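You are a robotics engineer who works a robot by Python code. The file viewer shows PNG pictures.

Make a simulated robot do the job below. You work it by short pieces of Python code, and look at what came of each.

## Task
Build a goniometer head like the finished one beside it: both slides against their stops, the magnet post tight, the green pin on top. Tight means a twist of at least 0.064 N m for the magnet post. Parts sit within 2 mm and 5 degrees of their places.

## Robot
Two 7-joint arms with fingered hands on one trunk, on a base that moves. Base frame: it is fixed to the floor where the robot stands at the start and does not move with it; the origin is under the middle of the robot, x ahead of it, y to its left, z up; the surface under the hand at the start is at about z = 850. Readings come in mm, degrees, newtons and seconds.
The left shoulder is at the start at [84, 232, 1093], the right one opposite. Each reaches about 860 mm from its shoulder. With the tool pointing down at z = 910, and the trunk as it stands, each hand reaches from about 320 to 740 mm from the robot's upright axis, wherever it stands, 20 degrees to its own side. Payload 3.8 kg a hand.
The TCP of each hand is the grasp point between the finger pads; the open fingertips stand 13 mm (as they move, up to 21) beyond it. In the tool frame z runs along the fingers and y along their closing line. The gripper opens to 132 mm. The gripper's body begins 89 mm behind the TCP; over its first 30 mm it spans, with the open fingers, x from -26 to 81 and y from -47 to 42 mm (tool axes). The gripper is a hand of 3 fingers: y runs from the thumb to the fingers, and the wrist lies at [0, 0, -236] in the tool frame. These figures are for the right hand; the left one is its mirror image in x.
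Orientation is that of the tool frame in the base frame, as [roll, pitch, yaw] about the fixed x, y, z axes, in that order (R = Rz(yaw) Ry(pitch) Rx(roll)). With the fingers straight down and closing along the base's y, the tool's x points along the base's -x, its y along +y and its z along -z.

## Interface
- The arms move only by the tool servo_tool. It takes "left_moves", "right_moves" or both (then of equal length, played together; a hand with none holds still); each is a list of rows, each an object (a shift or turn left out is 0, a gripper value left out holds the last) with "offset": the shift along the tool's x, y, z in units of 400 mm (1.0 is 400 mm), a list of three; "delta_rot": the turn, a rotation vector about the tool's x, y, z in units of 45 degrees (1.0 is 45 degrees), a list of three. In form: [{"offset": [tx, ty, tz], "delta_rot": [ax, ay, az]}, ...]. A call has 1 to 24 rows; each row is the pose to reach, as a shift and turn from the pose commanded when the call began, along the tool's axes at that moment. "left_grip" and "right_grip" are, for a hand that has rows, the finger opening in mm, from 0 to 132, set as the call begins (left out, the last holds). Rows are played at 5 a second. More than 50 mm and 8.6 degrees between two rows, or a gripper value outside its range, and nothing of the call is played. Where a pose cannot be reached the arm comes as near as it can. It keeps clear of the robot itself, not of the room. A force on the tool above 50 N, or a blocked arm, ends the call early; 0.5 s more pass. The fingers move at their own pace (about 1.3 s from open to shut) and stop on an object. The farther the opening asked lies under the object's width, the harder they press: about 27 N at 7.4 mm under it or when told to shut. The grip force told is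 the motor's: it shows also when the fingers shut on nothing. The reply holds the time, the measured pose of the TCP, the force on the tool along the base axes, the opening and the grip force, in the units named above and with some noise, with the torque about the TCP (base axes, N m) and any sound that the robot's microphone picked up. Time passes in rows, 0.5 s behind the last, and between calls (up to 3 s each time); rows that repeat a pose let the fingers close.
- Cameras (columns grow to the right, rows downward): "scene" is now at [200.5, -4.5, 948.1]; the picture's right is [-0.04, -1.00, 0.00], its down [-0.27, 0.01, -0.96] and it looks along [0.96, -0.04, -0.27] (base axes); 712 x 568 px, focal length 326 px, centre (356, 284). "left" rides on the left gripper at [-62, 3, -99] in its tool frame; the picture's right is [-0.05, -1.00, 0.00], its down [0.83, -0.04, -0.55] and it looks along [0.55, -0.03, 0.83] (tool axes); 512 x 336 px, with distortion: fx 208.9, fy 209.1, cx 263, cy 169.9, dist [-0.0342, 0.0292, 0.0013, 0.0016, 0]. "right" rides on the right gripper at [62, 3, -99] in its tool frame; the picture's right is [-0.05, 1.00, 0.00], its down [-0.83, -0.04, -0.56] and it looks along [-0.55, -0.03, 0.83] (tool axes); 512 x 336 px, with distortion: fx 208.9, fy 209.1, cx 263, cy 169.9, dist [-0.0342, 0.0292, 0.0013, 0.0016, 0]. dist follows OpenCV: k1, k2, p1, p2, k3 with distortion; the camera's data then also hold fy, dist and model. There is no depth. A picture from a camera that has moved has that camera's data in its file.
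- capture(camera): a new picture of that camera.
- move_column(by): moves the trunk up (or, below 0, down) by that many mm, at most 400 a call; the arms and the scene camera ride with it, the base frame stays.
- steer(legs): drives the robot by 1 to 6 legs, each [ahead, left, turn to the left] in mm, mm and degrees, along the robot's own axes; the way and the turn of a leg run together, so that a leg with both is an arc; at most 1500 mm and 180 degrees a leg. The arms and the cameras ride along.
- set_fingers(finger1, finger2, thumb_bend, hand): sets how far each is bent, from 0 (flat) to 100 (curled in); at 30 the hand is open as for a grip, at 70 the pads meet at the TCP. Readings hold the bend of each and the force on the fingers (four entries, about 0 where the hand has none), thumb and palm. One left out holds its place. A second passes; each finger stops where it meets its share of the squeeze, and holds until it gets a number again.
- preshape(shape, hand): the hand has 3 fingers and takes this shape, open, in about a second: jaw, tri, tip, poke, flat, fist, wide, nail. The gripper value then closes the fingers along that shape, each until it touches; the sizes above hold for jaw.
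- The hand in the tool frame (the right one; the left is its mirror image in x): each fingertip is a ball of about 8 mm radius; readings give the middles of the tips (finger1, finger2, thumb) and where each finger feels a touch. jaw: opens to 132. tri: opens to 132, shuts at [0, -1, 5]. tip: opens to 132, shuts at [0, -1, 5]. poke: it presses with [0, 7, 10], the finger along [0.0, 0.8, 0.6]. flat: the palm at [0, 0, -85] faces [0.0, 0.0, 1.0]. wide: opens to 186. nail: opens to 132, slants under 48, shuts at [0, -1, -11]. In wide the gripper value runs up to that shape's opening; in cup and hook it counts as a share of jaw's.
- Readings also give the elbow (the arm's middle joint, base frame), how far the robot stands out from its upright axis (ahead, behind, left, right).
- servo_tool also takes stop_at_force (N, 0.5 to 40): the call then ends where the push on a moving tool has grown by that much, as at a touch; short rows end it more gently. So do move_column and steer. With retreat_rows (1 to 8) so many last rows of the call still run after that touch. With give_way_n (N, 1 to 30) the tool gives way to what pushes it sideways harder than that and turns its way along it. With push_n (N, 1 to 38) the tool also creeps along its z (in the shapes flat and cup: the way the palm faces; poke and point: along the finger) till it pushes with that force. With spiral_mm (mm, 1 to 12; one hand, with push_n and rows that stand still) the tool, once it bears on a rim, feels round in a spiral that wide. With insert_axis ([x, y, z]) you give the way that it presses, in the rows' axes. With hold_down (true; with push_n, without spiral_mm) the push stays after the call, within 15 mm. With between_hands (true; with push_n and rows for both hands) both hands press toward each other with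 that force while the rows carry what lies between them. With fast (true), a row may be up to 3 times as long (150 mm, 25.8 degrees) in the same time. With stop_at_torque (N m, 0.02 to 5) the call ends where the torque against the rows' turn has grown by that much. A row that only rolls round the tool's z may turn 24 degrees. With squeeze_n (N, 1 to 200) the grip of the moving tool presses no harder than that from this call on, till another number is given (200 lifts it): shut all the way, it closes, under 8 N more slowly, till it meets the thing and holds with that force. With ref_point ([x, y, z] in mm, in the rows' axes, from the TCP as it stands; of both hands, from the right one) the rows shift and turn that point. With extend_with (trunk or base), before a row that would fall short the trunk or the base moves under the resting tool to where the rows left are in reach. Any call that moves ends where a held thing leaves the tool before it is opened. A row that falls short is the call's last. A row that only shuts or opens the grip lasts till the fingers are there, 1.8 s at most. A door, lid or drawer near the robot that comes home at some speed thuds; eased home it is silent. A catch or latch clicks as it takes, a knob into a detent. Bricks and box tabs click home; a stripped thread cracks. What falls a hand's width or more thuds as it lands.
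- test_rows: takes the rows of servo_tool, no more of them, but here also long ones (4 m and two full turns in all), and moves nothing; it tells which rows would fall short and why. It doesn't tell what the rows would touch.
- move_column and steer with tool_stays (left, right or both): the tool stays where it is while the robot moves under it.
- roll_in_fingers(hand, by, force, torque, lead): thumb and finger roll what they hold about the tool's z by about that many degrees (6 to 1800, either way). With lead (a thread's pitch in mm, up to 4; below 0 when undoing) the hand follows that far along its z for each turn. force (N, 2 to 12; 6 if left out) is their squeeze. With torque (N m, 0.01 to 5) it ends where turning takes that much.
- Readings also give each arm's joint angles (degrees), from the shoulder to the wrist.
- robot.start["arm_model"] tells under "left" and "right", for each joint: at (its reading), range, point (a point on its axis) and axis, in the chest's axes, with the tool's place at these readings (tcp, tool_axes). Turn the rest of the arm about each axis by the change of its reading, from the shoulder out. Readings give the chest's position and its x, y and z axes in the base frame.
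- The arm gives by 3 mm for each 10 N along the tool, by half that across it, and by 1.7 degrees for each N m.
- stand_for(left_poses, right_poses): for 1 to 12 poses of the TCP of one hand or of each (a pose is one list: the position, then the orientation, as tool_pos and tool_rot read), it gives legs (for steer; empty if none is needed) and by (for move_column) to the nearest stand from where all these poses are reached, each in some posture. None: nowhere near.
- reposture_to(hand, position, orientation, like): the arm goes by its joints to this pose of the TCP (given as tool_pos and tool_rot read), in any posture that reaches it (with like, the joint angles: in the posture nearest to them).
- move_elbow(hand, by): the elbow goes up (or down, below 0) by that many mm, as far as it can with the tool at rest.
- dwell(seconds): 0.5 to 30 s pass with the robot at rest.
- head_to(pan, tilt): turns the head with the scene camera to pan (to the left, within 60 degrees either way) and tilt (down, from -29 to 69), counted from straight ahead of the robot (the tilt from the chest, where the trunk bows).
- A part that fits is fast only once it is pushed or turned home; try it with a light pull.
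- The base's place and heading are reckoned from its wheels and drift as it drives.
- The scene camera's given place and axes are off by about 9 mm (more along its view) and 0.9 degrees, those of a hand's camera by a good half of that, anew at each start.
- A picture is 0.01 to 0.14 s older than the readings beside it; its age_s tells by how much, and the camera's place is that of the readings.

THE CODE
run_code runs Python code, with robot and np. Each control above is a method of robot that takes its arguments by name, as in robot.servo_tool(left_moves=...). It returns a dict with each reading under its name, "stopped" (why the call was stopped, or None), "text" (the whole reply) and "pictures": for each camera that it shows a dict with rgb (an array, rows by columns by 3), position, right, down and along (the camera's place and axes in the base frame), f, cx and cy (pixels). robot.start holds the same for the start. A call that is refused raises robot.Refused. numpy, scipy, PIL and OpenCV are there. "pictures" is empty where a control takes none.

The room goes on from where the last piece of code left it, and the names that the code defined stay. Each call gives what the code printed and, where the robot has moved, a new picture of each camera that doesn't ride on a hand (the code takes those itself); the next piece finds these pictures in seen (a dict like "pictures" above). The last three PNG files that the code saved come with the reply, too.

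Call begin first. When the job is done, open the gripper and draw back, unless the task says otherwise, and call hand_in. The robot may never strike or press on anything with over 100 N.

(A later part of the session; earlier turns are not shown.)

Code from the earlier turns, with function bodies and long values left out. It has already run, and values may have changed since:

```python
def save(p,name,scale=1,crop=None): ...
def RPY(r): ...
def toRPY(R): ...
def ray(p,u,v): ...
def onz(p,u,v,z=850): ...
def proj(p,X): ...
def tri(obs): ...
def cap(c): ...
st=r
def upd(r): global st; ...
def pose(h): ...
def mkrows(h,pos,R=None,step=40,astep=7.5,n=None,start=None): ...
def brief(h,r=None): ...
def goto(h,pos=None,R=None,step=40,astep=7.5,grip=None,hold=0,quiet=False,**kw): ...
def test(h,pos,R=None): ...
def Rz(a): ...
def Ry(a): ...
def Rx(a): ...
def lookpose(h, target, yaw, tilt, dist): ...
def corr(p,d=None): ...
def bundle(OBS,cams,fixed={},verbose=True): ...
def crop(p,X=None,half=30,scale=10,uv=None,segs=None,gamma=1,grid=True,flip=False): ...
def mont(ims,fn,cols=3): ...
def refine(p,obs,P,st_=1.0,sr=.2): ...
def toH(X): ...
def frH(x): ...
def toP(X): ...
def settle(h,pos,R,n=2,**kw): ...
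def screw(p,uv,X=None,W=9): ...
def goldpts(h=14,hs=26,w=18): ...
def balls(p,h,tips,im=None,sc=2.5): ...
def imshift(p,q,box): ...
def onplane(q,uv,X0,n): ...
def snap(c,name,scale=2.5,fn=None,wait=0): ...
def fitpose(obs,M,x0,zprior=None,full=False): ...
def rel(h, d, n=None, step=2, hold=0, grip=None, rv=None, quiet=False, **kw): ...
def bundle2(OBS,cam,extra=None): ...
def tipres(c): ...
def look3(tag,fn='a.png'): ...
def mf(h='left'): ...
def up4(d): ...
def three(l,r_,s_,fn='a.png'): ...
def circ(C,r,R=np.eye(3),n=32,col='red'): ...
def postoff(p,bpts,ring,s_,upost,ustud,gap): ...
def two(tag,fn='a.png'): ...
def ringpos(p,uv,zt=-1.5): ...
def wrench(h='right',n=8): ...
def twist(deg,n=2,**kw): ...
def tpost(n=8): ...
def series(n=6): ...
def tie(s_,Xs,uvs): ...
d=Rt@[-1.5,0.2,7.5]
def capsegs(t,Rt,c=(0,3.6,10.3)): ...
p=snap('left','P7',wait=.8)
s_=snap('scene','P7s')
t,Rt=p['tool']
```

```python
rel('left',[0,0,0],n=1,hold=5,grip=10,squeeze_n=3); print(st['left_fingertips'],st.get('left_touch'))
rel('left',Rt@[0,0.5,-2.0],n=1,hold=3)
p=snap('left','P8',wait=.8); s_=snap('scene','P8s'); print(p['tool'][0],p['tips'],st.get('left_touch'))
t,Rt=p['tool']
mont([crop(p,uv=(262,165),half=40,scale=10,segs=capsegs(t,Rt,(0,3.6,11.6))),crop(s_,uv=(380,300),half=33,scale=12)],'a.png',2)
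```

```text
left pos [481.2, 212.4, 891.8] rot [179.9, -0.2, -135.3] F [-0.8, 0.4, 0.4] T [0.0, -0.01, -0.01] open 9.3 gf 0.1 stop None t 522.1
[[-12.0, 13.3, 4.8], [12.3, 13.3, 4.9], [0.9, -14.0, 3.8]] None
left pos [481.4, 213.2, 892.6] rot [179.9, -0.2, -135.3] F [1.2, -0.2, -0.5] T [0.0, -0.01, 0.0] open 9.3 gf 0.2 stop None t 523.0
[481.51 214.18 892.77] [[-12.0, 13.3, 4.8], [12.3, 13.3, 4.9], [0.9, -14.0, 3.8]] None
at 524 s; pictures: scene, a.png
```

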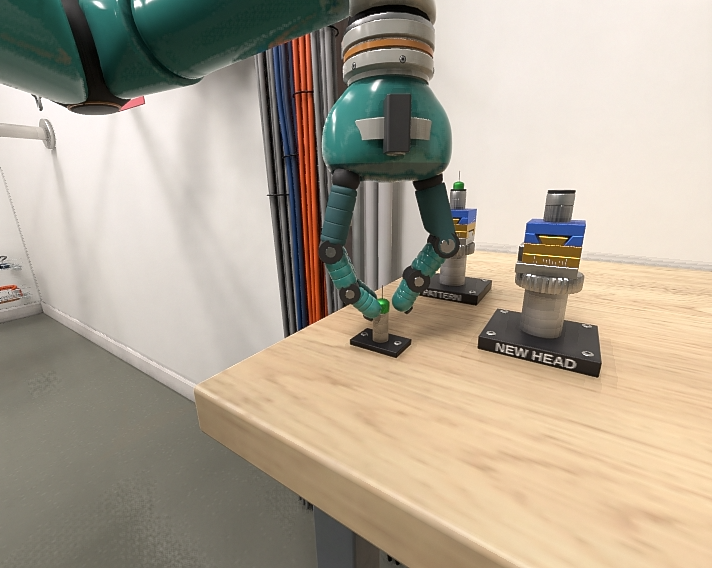

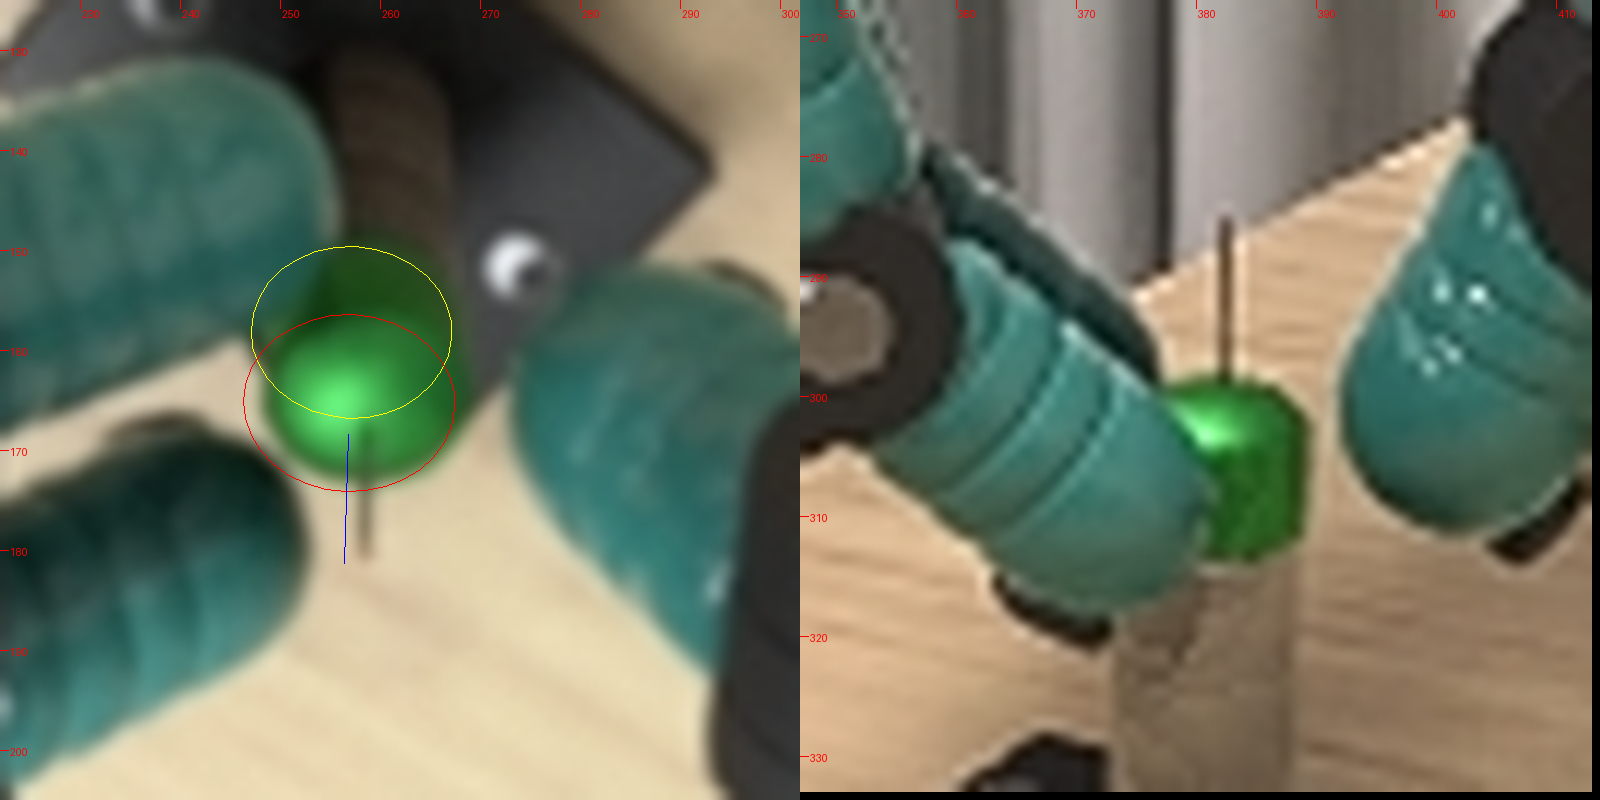

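```python
rel('left',[0,0,0],n=1,hold=8,grip=0,squeeze_n=3); print(st['left_fingertips'],st.get('left_touch'),st['left_finger forces'],st['left_bend'])
p1=snap('left','P9',wait=.8); s1=snap('scene','P9s'); t,Rt=p1['tool']
r=upd(robot.set_fingers(finger1=67,finger2=67,hand='left')); print(st['left_fingertips'],st.get('left_touch'),st['left_finger forces'],st['left_bend'],st['left_shape'])
p2=snap('left','P10',wait=.5); s2=snap('scene','P10s')
mont([crop(p1,uv=(262,165),half=30,scale=10,segs=capsegs(t,Rt,(0,3.6,11.6))),crop(s1,uv=(380,300),half=25,scale=12),crop(p2,uv=(262,165),half=30,scale=10,segs=capsegs(*p2['tool'],(0,3.6,11.6))),crop(s2,uv=(380,300),half=25,scale=12)],'a.png',2)
```

```text
left pos [482.1, 213.1, 897.5] rot [180.0, 0.0, -134.7] F [-2.8, -4.8, 12.9] T [-0.49, 0.71, 0.02] open 0.0 gf 3.2 stop None t 526.0
[[-11.5, 4.4, 4.0], [11.8, 4.5, 3.9], [0.0, -7.5, 2.9]] [None, [6.8, 4.0, 9.9], [0.0, -2.1, 8.4]] [0.0, 21.4, 0.0, 0.1, 3.5, 0.1] [72.0, 71.0, 71.0]
[[-12.2, 7.4, 3.5], [12.2, 13.0, 6.5], [-0.1, -9.3, 3.7]] [[-6.1, 6.3, 4.5], None, [-0.3, -1.0, 4.8]] [7.5, 0.1, 0.0, 0.1, 1.8, 0.0] [71.0, 67.0, 70.0] fingers
at 529 s; pictures: scene, a.png
```

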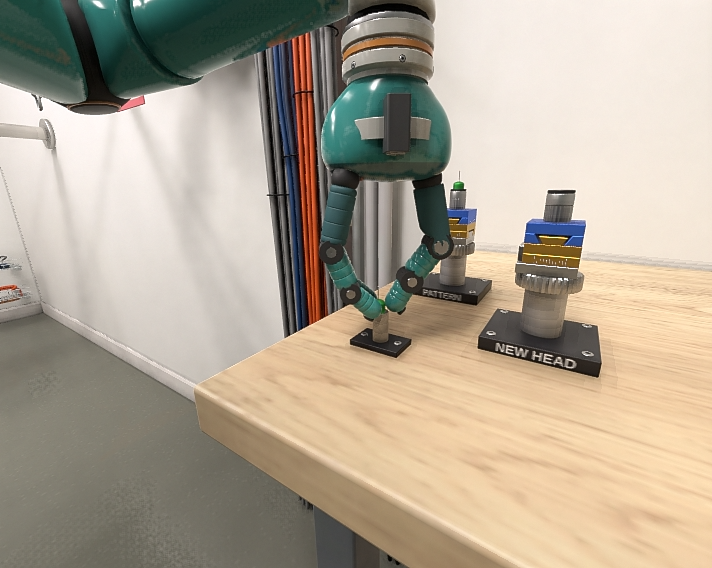

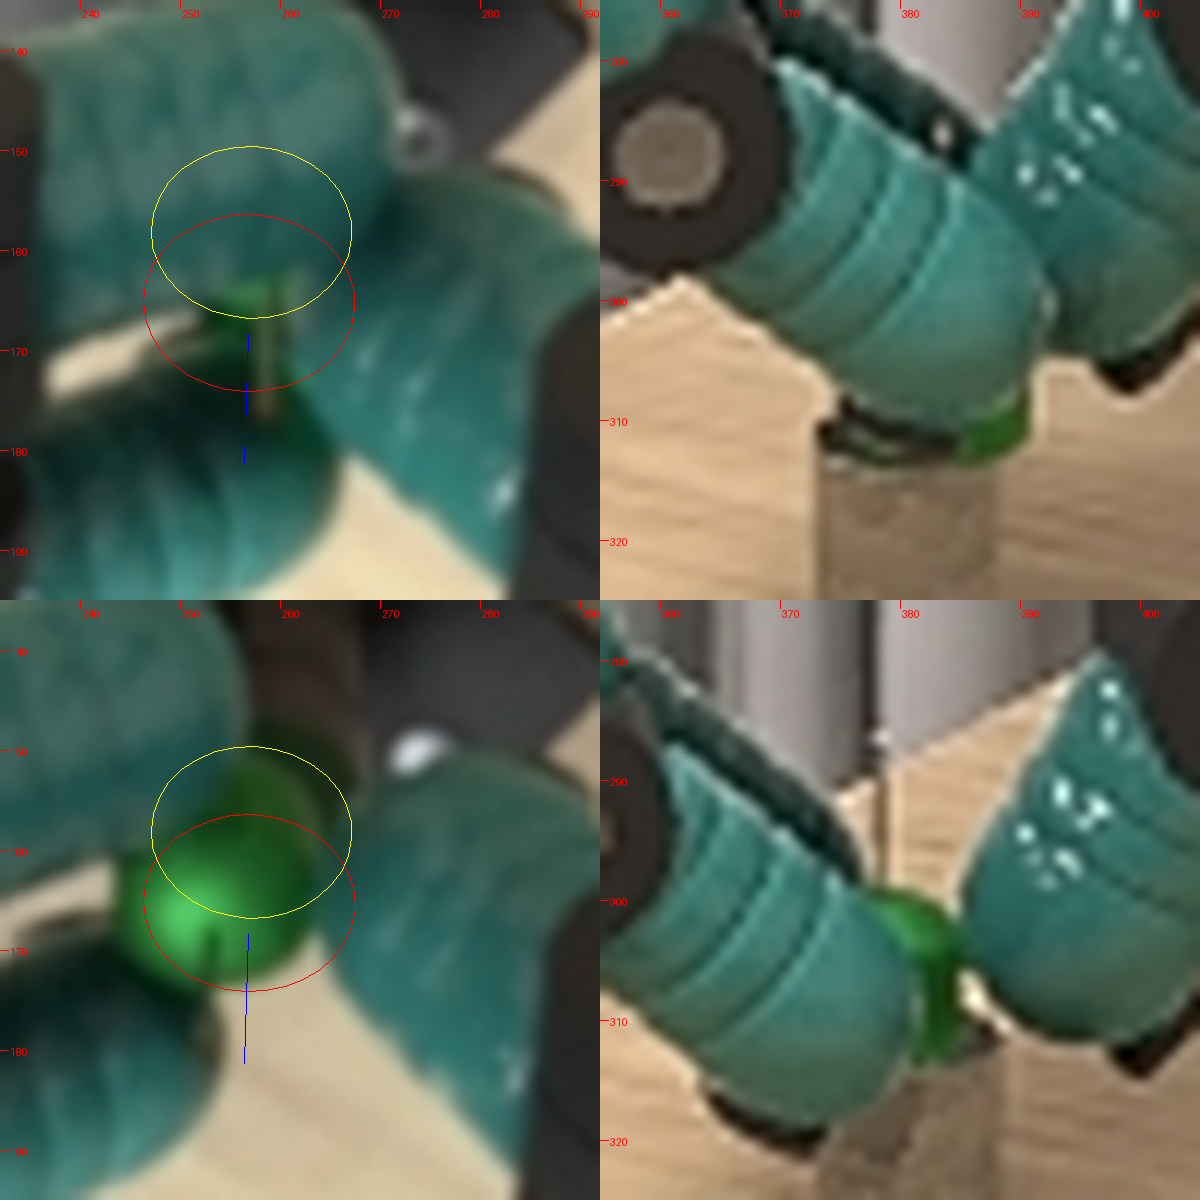

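```python
rel('left',[0,0,0],n=1,hold=5,grip=16,squeeze_n=3); print(st['left_fingertips'],st.get('left_touch'),st['left_shape'])
rel('left',Rt@[0,0,1.8],n=1,hold=3)
p=snap('left','P11',wait=.8); s_=snap('scene','P11s'); print(p['tool'][0],p['tips'],st.get('left_touch'),st['left_shape'])
t,Rt=p['tool']
mont([crop(p,uv=(262,165),half=40,scale=10,segs=capsegs(t,Rt,(0,3.6,9.6))),crop(s_,uv=(380,300),half=33,scale=12)],'a.png',2)
```

```text
left pos [481.3, 212.4, 892.2] rot [179.9, 0.0, -134.6] F [0.3, 0.7, -0.4] T [0.01, 0.01, 0.0] open 14.0 gf 0.2 stop None t 530.4
[[-12.1, 15.7, 5.4], [12.2, 15.9, 6.5], [-0.2, -16.8, 3.9]] None tip
left pos [482.2, 214.8, 890.3] rot [179.9, 0.0, -134.6] F [0.3, -0.4, 0.1] T [0.0, 0.05, 0.01] open 14.0 gf 0.1 stop None t 531.3
[482.43 215.26 890.96] [[-12.1, 15.7, 5.4], [12.2, 15.9, 6.5], [-0.2, -16.8, 3.9]] None tip
at 532 s; pictures: scene, a.png
```

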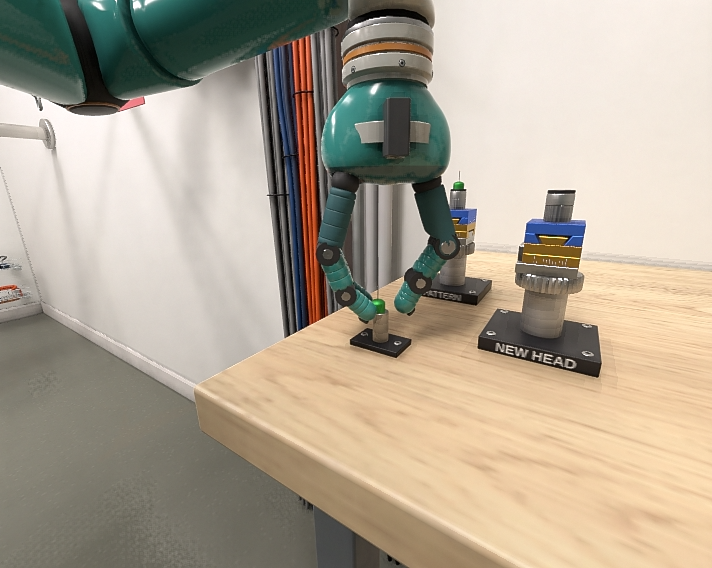

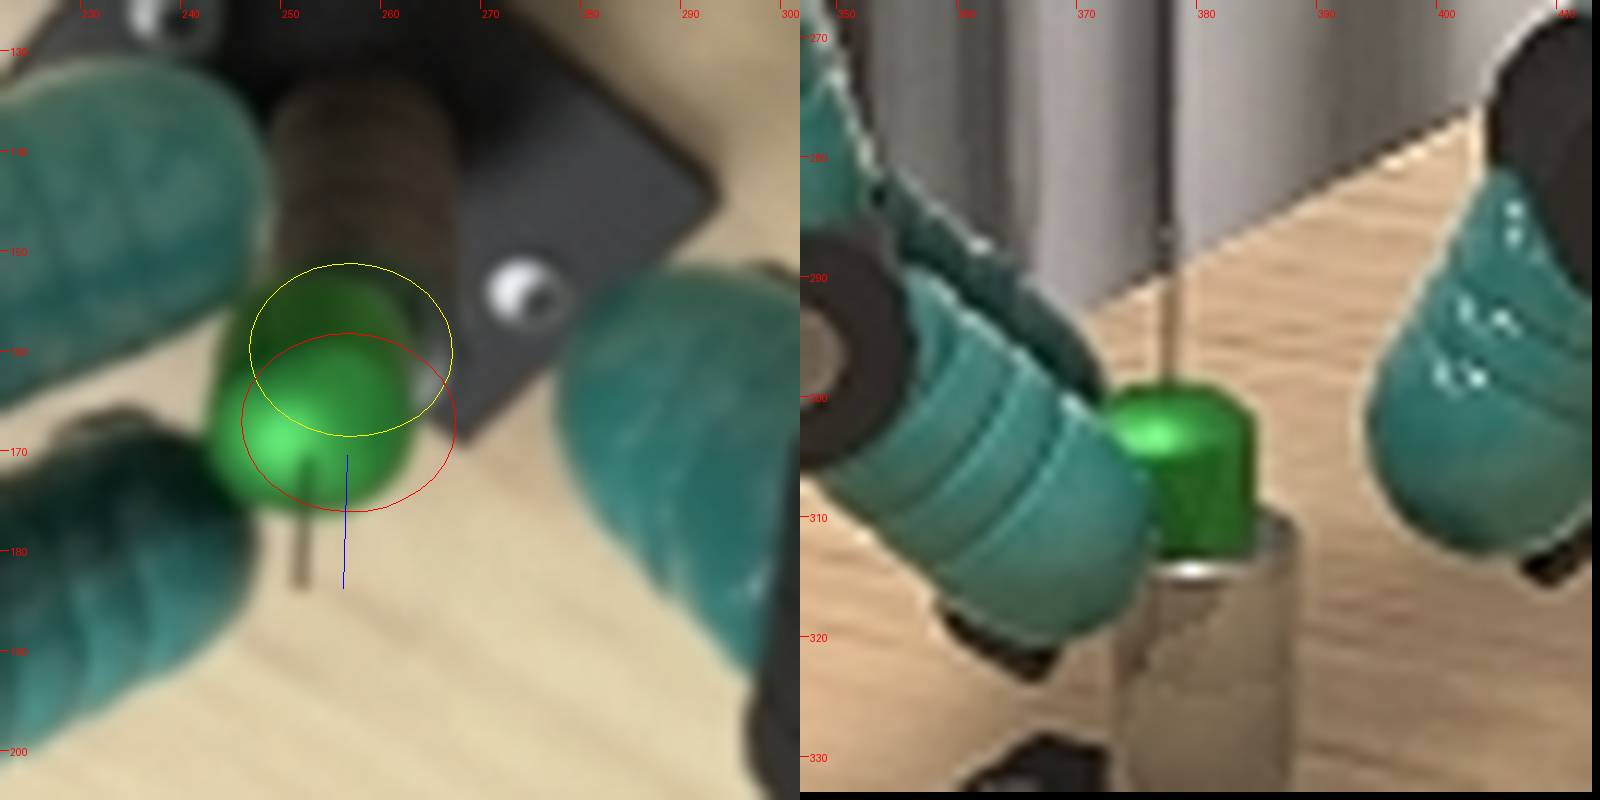

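```python
rel('left',[0,0,0],n=1,hold=4,grip=8,squeeze_n=3); print(st['left_fingertips'],st.get('left_touch'),st['left_finger forces'])
rel('left',[0,0,0],n=1,hold=8,grip=0,squeeze_n=3); print(st['left_fingertips'],st.get('left_touch'),st['left_finger forces'])
p=snap('left','P12',wait=.8); s_=snap('scene','P12s'); print(p['tool'][0],p['tips'],st.get('left_touch'),st['left_finger forces'],st['left_mean force'])
t,Rt=p['tool']
mont([crop(p,uv=(262,165),half=40,scale=10,segs=capsegs(t,Rt,(0,3.6,9.6))),crop(s_,uv=(380,300),half=33,scale=12)],'a.png',2)
```

```text
left pos [482.2, 214.8, 890.4] rot [179.9, 0.0, -134.6] F [-0.4, 0.5, 0.1] T [-0.01, 0.01, 0.03] open 7.4 gf 0.1 stop None t 534.3
[[-12.6, 11.9, 5.9], [12.4, 12.0, 5.5], [0.2, -13.5, 4.3]] [None, [4.7, 9.3, 5.9], None] [0.0, 0.4, 0.1, 0.0, 0.1, 0.0]
left pos [482.3, 214.1, 891.7] rot [179.9, 0.0, -134.6] F [0.8, 0.5, 0.5] T [-0.01, 0.03, 0.04] open 0.0 gf 2.9 stop None t 536.7
[[-12.2, 6.2, 4.5], [12.5, 4.8, 3.6], [0.0, -7.4, 2.2]] [[-5.7, 6.8, 3.7], [6.1, 5.5, 3.4], [0.9, 0.2, 5.4]] [3.9, 3.7, 0.1, 0.0, 1.5, 0.1]
[481.05 215.18 891.73] [[-12.2, 6.2, 4.5], [12.5, 4.8, 3.6], [0.0, -7.4, 2.2]] [[-6.3, 7.3, 4.2], [6.1, 5.3, 3.2], [0.7, 0.0, 5.5]] [3.9, 3.8, 0.0, 0.0, 1.4, 0.0] [0.46, -0.15, 1.01]
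at 538 s; pictures: scene, a.png
```

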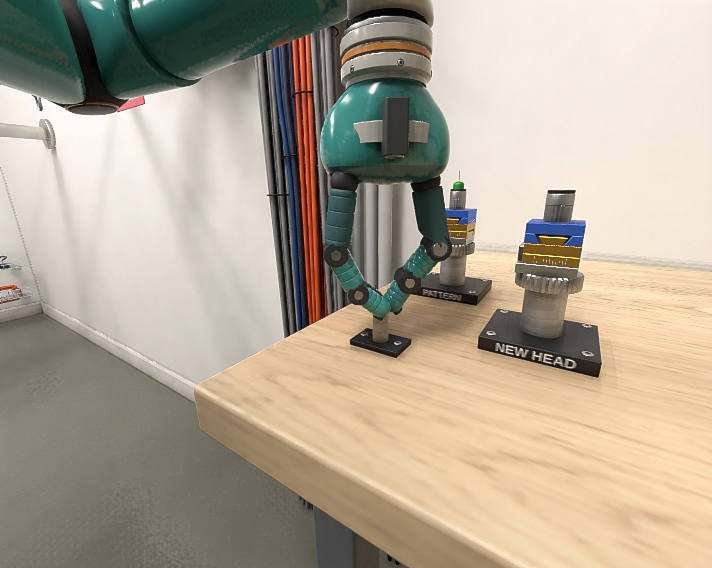

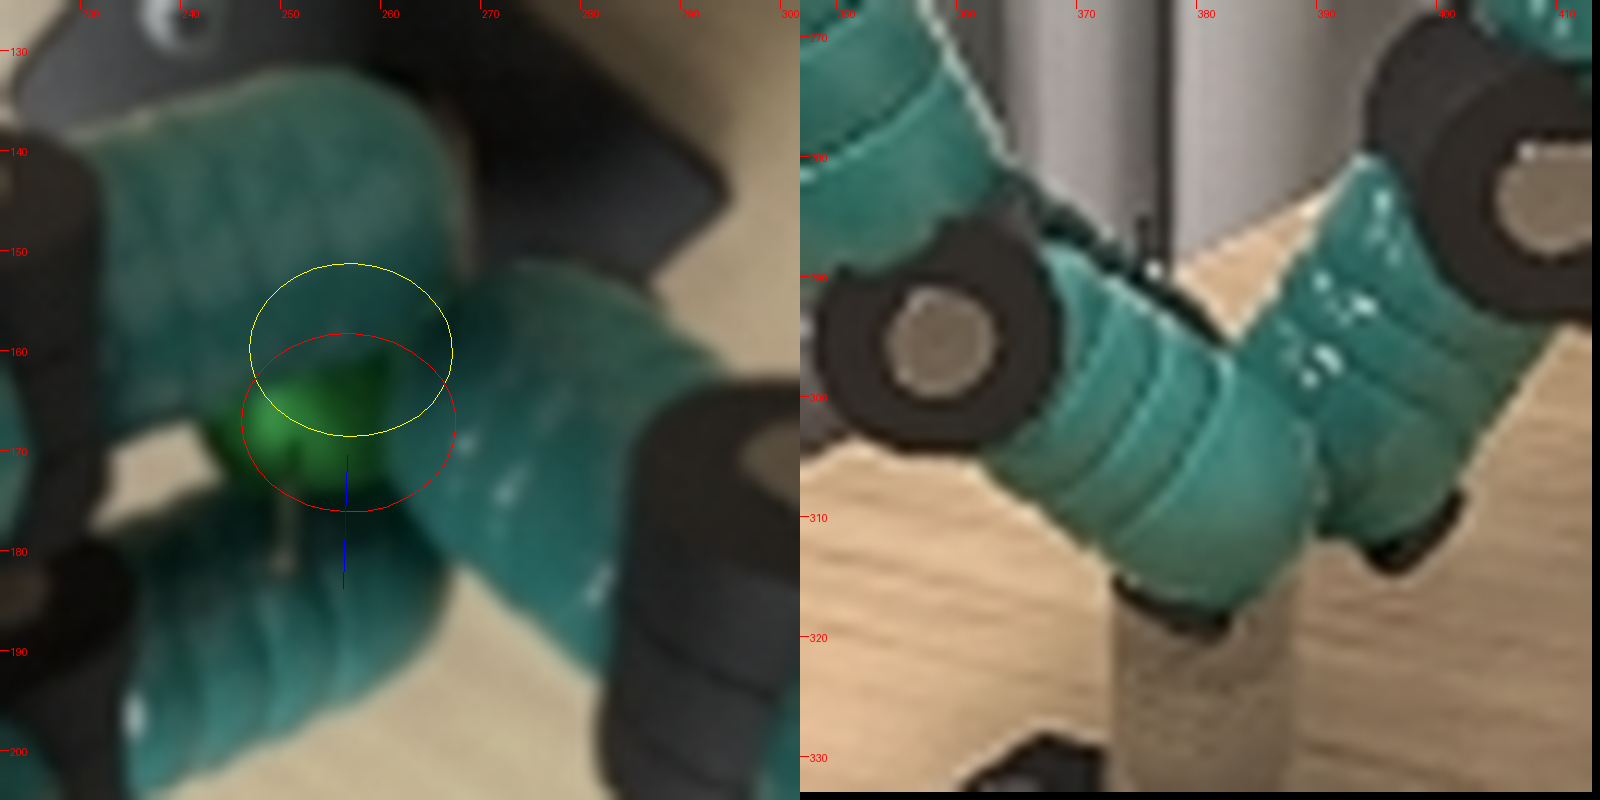

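```python
print(st['left_bend'])
def fs(): print('tips',st['left_fingertips'],'touch',st.get('left_touch'),'ff',st['left_finger forces'],'bend',st['left_bend'],'F',st.get('left_mean force'))
upd(robot.set_fingers(thumb_bend=58,hand='left')); fs()
upd(robot.dwell(seconds=.6)); fs()
p1=snap('left','Q1'); s1=snap('scene','Q1s')
rel('left',[0,0,4],step=1,hold=1)
p2=snap('left','Q2',wait=.8); s2=snap('scene','Q2s'); fs()
mont([crop(p1,uv=(256,165),half=30,scale=10,segs=capsegs(*p1['tool'],(0,6.5,10))),crop(s1,uv=(380,300),half=25,scale=12),crop(p2,uv=(256,165),half=30,scale=10,segs=capsegs(*p2['tool'],(0,6.5,10))),crop(s2,uv=(380,300),half=25,scale=12)],'a.png',2)
```

```text
[71.0, 72.0, 71.0]
tips [[-12.2, 6.2, 4.5], [12.2, 5.3, 3.1], [0.2, -10.9, 3.1]] touch [[-4.7, 7.4, 4.0], [6.7, 6.2, 3.1], None] ff [3.3, 3.2, 0.0, 0.0, 0.0, 0.0] bend [71.0, 72.0, 68.0] F [0.38, -0.18, 0.53]
tips [[-12.2, 6.2, 4.5], [11.6, 3.8, 3.9], [0.0, -11.2, 2.6]] touch [[-5.5, 7.0, 4.1], [5.5, 5.5, 3.3], None] ff [3.3, 3.4, 0.1, 0.1, 0.0, 0.1] bend [71.0, 72.0, 67.0] F [0.21, 0.23, 0.45]
left pos [482.0, 214.0, 894.5] rot [179.9, 0.0, -134.6] F [-0.1, -0.1, -0.5] T [0.02, 0.02, 0.02] open 6.4 gf 3.6 stop None t 540.1
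tips [[-12.2, 6.2, 4.5], [11.6, 3.8, 3.9], [0.0, -11.2, 2.6]] touch [[-4.3, 6.7, 4.0], [5.9, 6.1, 3.1], None] ff [3.2, 3.2, 0.0, 0.0, 0.0, 0.1] bend [71.0, 72.0, 67.0] F [0.24, 0.15, -0.12]
at 541 s; pictures: scene, a.png
```

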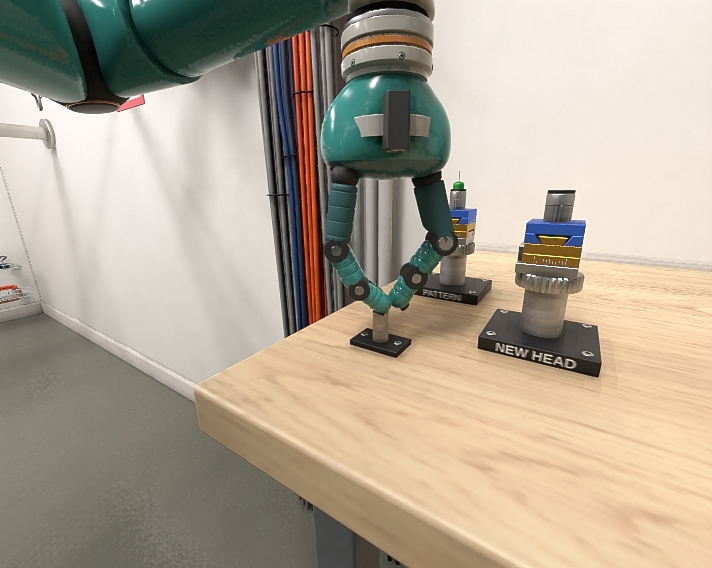

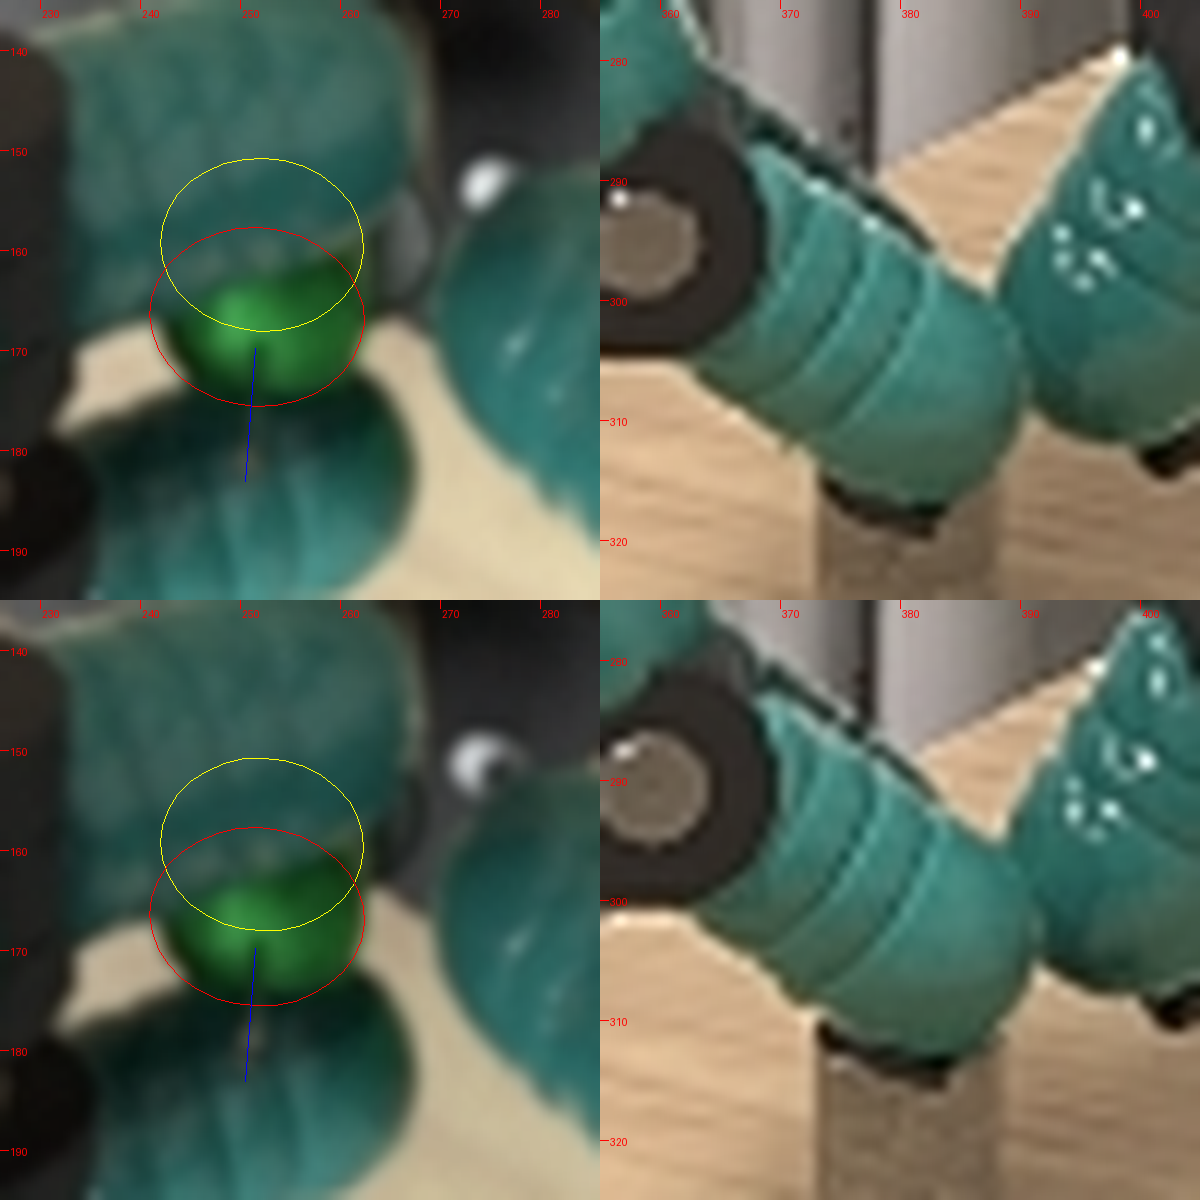

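```python
rel('left',Rt@[0,-4,0],n=2,hold=1)
for i in range(3): upd(robot.set_fingers(thumb_bend=58,hand='left'))
fs()
ims=[]
def pinshot(tag,c=(0,6.5,10)):
    p=snap('left',tag,wait=.5); s_=snap('scene',tag+'s'); fs()
    return [crop(p,uv=(252,165),half=30,scale=8,segs=capsegs(*p['tool'],c)),crop(s_,uv=(380,298),half=24,scale=10)]
ims+=pinshot('Q3')
upd(robot.set_fingers(finger1=69,hand='left')); ims+=pinshot('Q4')
upd(robot.set_fingers(finger1=67.5,hand='left')); ims+=pinshot('Q5')
mont(ims,'a.png',2)
```

```text
left pos [484.5, 211.4, 895.2] rot [179.9, 0.0, -134.6] F [0.2, -0.3, -0.1] T [-0.01, 0.03, 0.01] open 6.4 gf 2.9 stop None t 541.6
tips [[-12.2, 6.2, 4.5], [11.6, 3.8, 3.9], [-0.1, -29.2, 3.4]] touch [[-4.6, 6.9, 3.8], [6.2, 6.1, 2.8], None] ff [3.3, 3.3, 0.0, 0.0, 0.1, 0.0] bend [71.0, 72.0, 57.0] F [0.03, -0.35, 0.04]
tips [[-12.2, 6.2, 4.5], [11.6, 3.8, 3.9], [-0.1, -29.2, 3.4]] touch [[-4.8, 6.8, 3.7], [5.9, 6.9, 3.2], None] ff [3.2, 3.2, 0.0, 0.0, 0.1, 0.1] bend [71.0, 72.0, 57.0] F [-0.29, 0.09, 0.35]
tips [[-12.0, 8.1, 4.6], [12.7, 5.3, 4.6], [0.8, -30.1, 3.6]] touch [[-4.9, 8.4, 3.0], [5.5, 7.4, 4.9], None] ff [3.0, 3.0, 0.0, 0.0, 0.0, 0.0] bend [70.0, 72.0, 57.0] F [0.14, 0.13, -0.19]
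tips [[-11.5, 9.7, 5.5], [12.7, 5.3, 4.6], [0.8, -30.1, 3.6]] touch [[-5.6, 8.9, 5.0], [6.0, 8.8, 3.5], None] ff [2.8, 2.8, 0.0, 0.0, 0.0, 0.1] bend [69.0, 72.0, 57.0] F [-0.28, -0.02, 0.39]
at 548 s; pictures: scene, a.png
```

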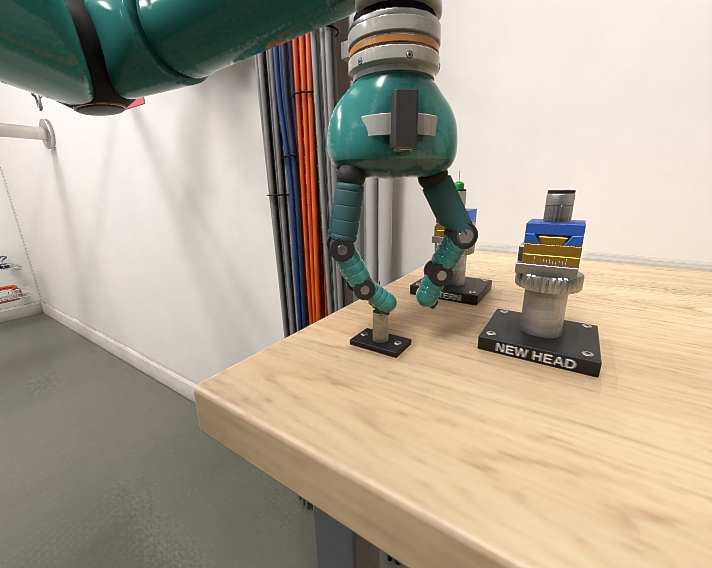

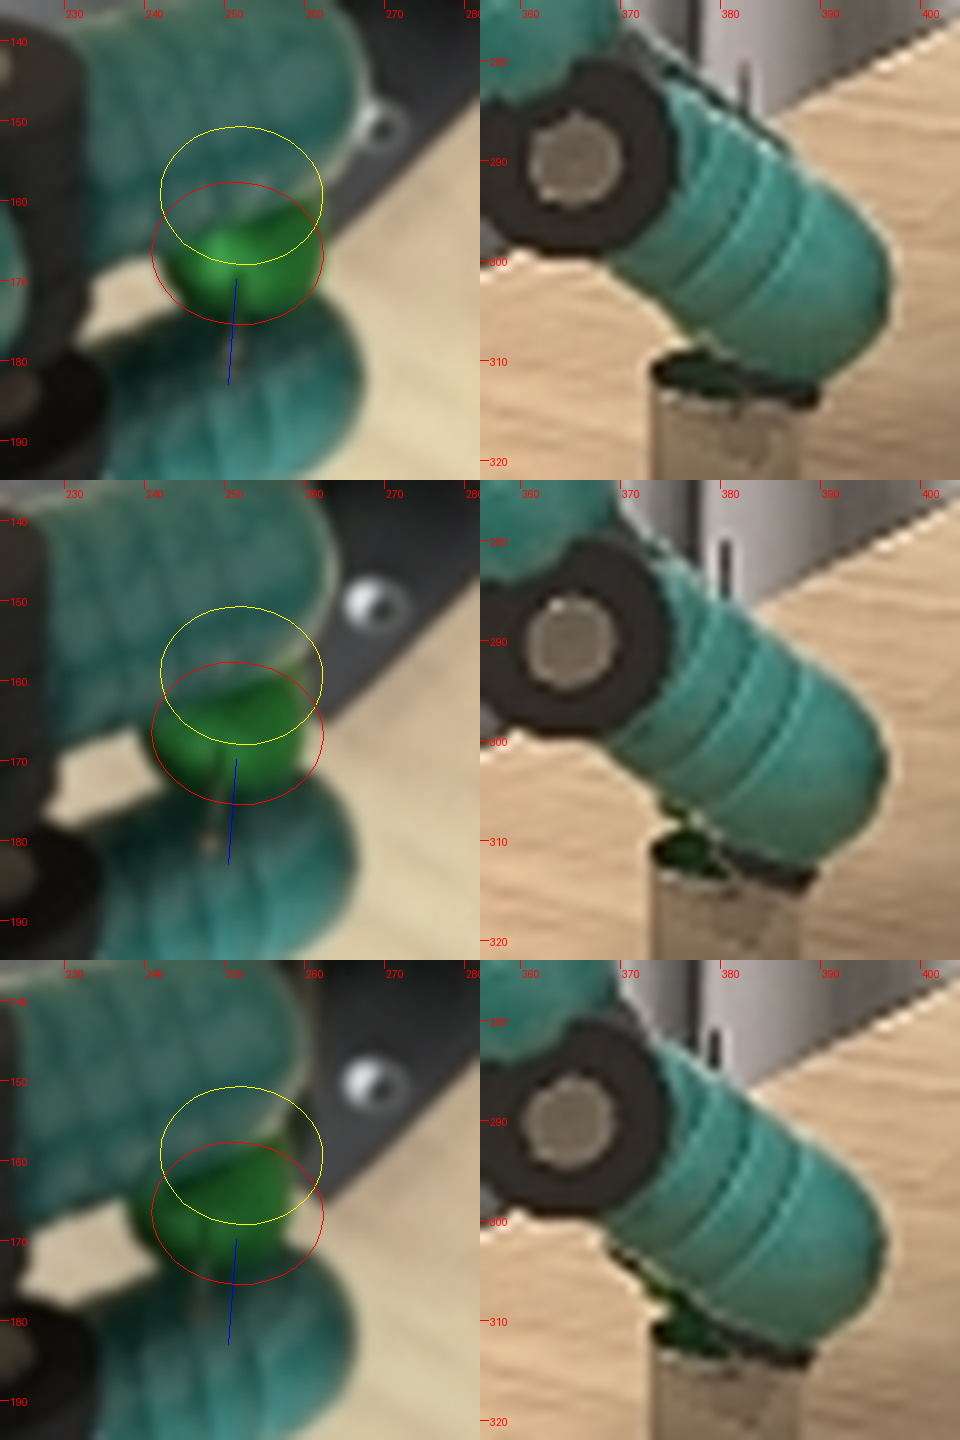

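```python
rel('left',Rt@[0,-2,0],n=1,hold=1)
rel('left',[0,0,-3.6],step=.6,stop_at_force=1.5)
ims=pinshot('Q6',(0,9,10))
upd(robot.set_fingers(finger1=66,hand='left')); rel('left',Rt@[0,-1.5,0],n=1,hold=1,quiet=True); ims+=pinshot('Q7',(0,10.5,10))
upd(robot.set_fingers(finger1=64.5,hand='left')); rel('left',Rt@[0,-1.5,0],n=1,hold=1,quiet=True); ims+=pinshot('Q8',(0,12,10))
mont(ims,'a.png',2)
```

```text
left pos [485.4, 209.0, 895.0] rot [179.9, 0.0, -134.6] F [-0.2, -0.2, 0.2] T [-0.03, -0.01, 0.02] open 27.1 gf 3.2 stop None t 548.1
left pos [486.9, 210.2, 893.2] rot [179.9, 0.0, -134.6] F [0.2, 0.5, 0.1] T [0.01, -0.02, 0.0] open 29.3 gf 2.3 stop stopped in row 7 (left hand): the force on the tool changed by as much as was asked; the commanded pose now lies on the row's line, as far along as the tool got t 550.0
tips [[-11.7, 12.6, 5.7], [11.3, 5.7, 3.5], [0.8, -30.1, 3.6]] touch [[-5.2, 11.4, 5.8], [5.2, 7.9, 4.6], None] ff [1.9, 1.8, 0.0, 0.1, 0.0, 0.1] bend [67.0, 72.0, 57.0] F [-0.27, -0.06, 0.48]
tips [[-11.9, 15.0, 5.8], [11.3, 5.7, 3.5], [0.8, -30.1, 3.6]] touch [[-5.3, 12.4, 5.7], [7.4, 10.0, 7.4], None] ff [0.8, 0.8, 0.1, 0.0, 0.1, 0.1] bend [66.0, 72.0, 57.0] F [0.07, 0.09, 0.43]
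tips [[-12.1, 15.4, 5.4], [11.3, 5.7, 3.5], [0.8, -30.1, 3.6]] touch [[-4.3, 15.5, 5.8], [7.2, 10.9, 3.8], None] ff [0.8, 1.0, 0.0, 0.1, 0.0, 0.0] bend [65.0, 72.0, 57.0] F [-0.11, 0.28, 0.77]
at 555 s; pictures: scene, a.png
```

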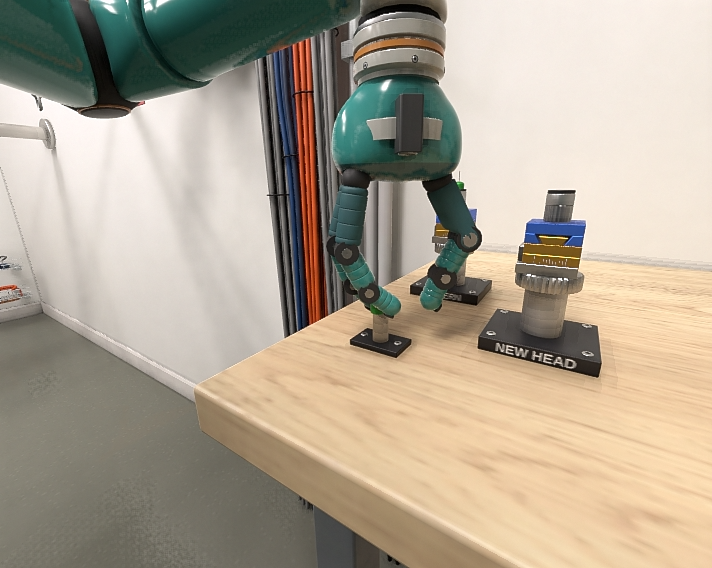

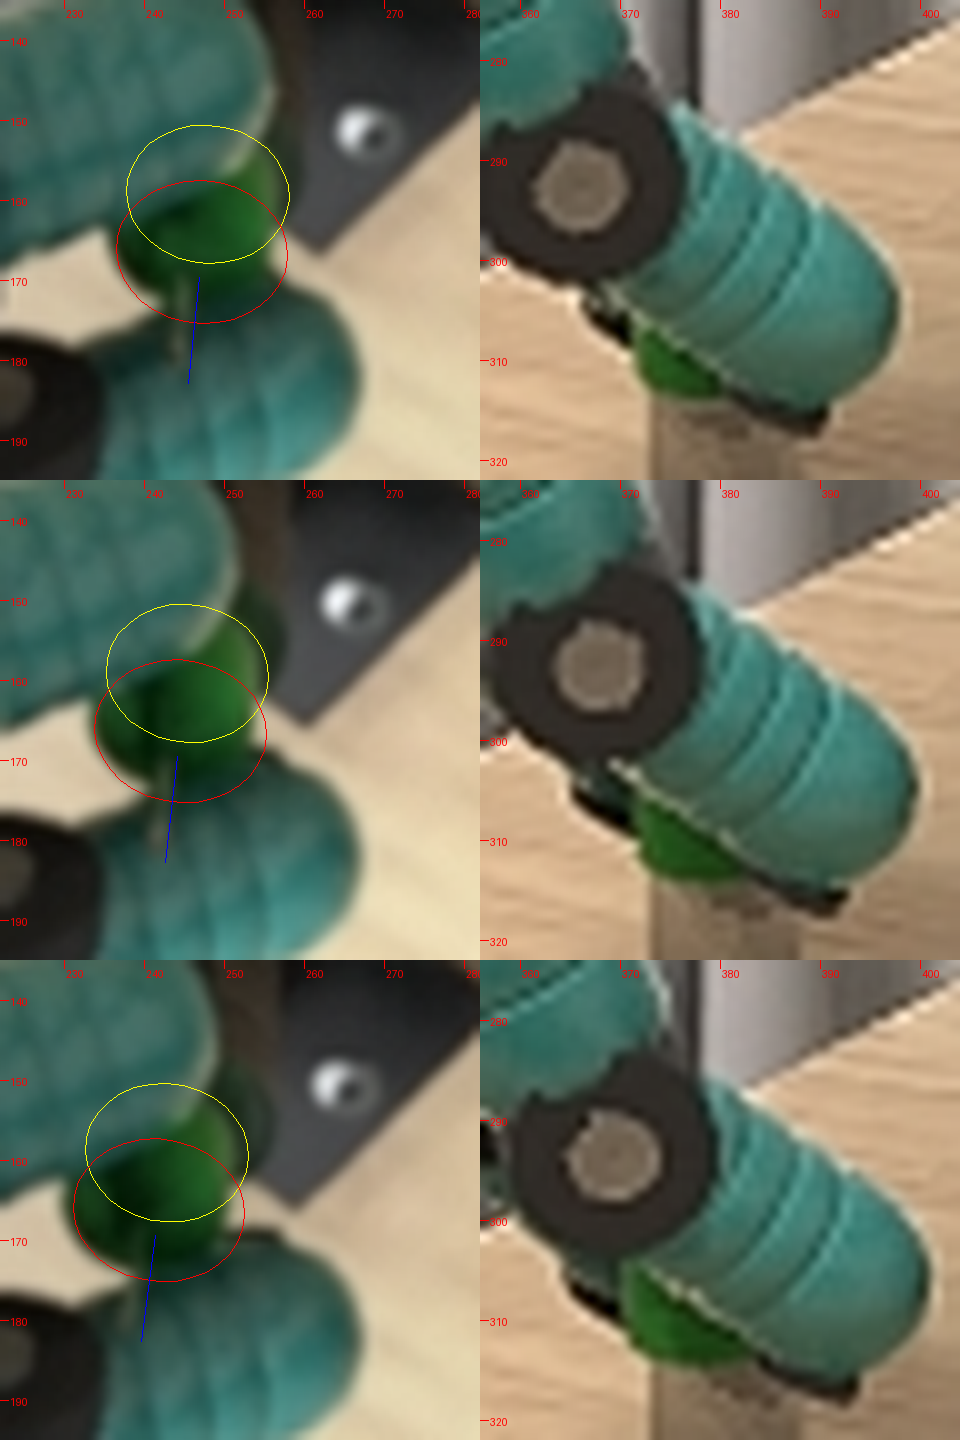

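```python
rel('left',Rt@[0,-2.5,0],n=2,hold=1,quiet=True); ims=pinshot('Q9',(0,13,10))
upd(robot.set_fingers(finger1=63,hand='left')); rel('left',Rt@[0,-1.5,0],n=1,hold=1,quiet=True); ims+=pinshot('Q10',(0,14.5,10))
if max(st['left_finger forces'][:2])>0.25:
    upd(robot.set_fingers(finger1=61.5,hand='left')); ims+=pinshot('Q11',(0,16,10))
mont(ims,'a.png',2)
```

```text
tips [[-12.2, 17.5, 6.0], [11.3, 5.7, 3.5], [0.8, -30.1, 3.6]] touch [None, [7.2, 11.9, 4.3], None] ff [0.1, 0.3, 0.0, 0.1, 0.0, 0.0] bend [64.0, 72.0, 57.0] F [0.14, -0.29, -0.31]
tips [[-11.7, 19.0, 4.9], [11.6, 4.8, 4.4], [0.8, -30.1, 3.6]] touch None ff [0.0, 0.1, 0.0, 0.0, 0.0, 0.0] bend [63.0, 72.0, 57.0] F [0.1, 0.11, -0.04]
at 558 s; pictures: scene, a.png
```

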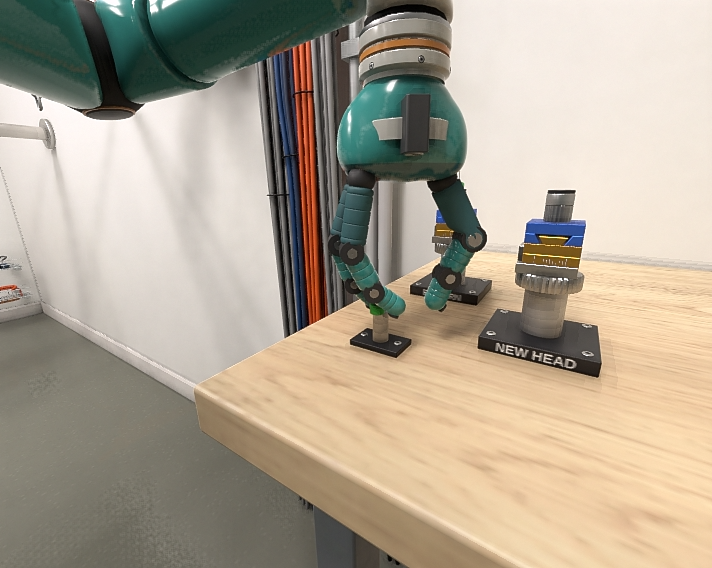

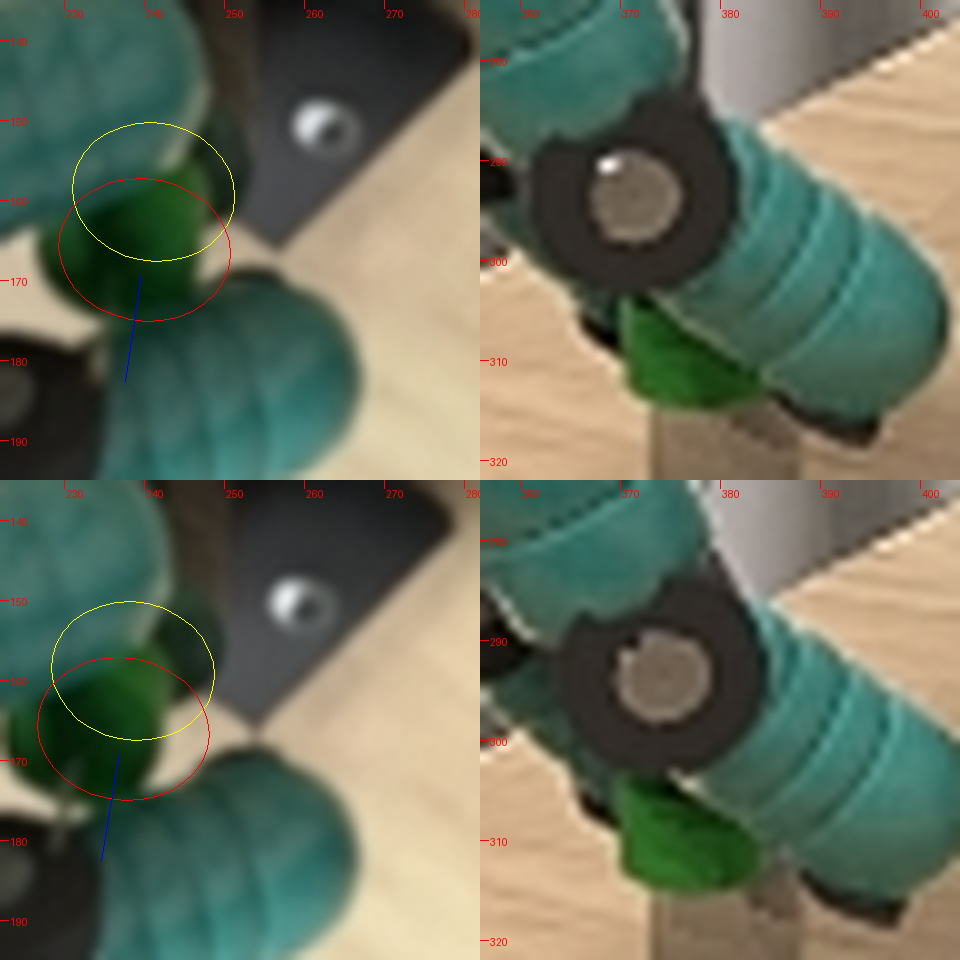

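```python
rel('left',Rt@[-.6,0,-5],n=5,hold=1); fs()
rel('left',[0,0,25],step=3)
rel('left',[0,0,0],n=1,hold=8,grip=30,squeeze_n=3); fs(); print(st['left_shape'])
rel('left',Rt@[2,13.5,0],step=4,hold=1)
rel('left',[0,0,-20],step=3,hold=2,stop_at_force=2)
p=snap('left','P13',wait=.8); s_=snap('scene','P13s'); print(p['tool'][0],p['tips'])
t,Rt=p['tool']
mont([crop(p,uv=(262,160),half=45,scale=9,segs=[(t+Rt@[0,3,-20],t+Rt@[0,3,40])]),crop(s_,uv=(380,300),half=40,scale=10)],'a.png',2)
```

```text
left pos [490.1, 206.2, 897.3] rot [-179.9, 0.0, -134.8] F [-0.1, -0.5, -0.9] T [0.03, -0.01, -0.02] open 35.9 gf 0.0 stop None t 559.5
tips [[-11.7, 19.0, 4.9], [11.6, 4.8, 4.4], [0.8, -30.1, 3.6]] touch None ff [0.0, 0.0, 0.0, 0.1, 0.1, 0.0] bend [63.0, 72.0, 57.0] F None
left pos [489.8, 206.6, 922.1] rot [-179.9, 0.0, -134.8] F [0.5, 0.1, 0.5] T [0.03, 0.05, -0.02] open 35.9 gf 0.0 stop None t 561.8
left pos [489.9, 206.7, 921.9] rot [-179.9, 0.0, -134.8] F [0.5, 0.3, -0.4] T [-0.01, 0.03, -0.01] open 30.8 gf 0.1 stop None t 563.7
tips [[-11.9, 22.9, 5.0], [11.9, 21.6, 4.5], [-0.5, -23.4, 3.6]] touch None ff [0.1, 0.1, 0.0, 0.0, 0.0, 0.1] bend [61.0, 61.0, 60.0] F [0.05, 0.2, 0.14]
tip
left pos [477.4, 214.1, 923.6] rot [-179.9, 0.0, -134.8] F [0.5, -0.6, -0.3] T [-0.02, -0.03, -0.01] open 30.8 gf 0.0 stop None t 564.8
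left pos [477.9, 215.1, 901.3] rot [-179.9, 0.0, -134.8] F [-0.4, -0.1, 0.5] T [0.02, 0.03, -0.02] open 30.8 gf 0.0 stop None t 566.8
[476.52 215.86 902.31] [[-11.9, 22.9, 5.0], [11.9, 21.6, 4.5], [-0.5, -23.4, 3.6]]
at 568 s; pictures: scene, a.png
```

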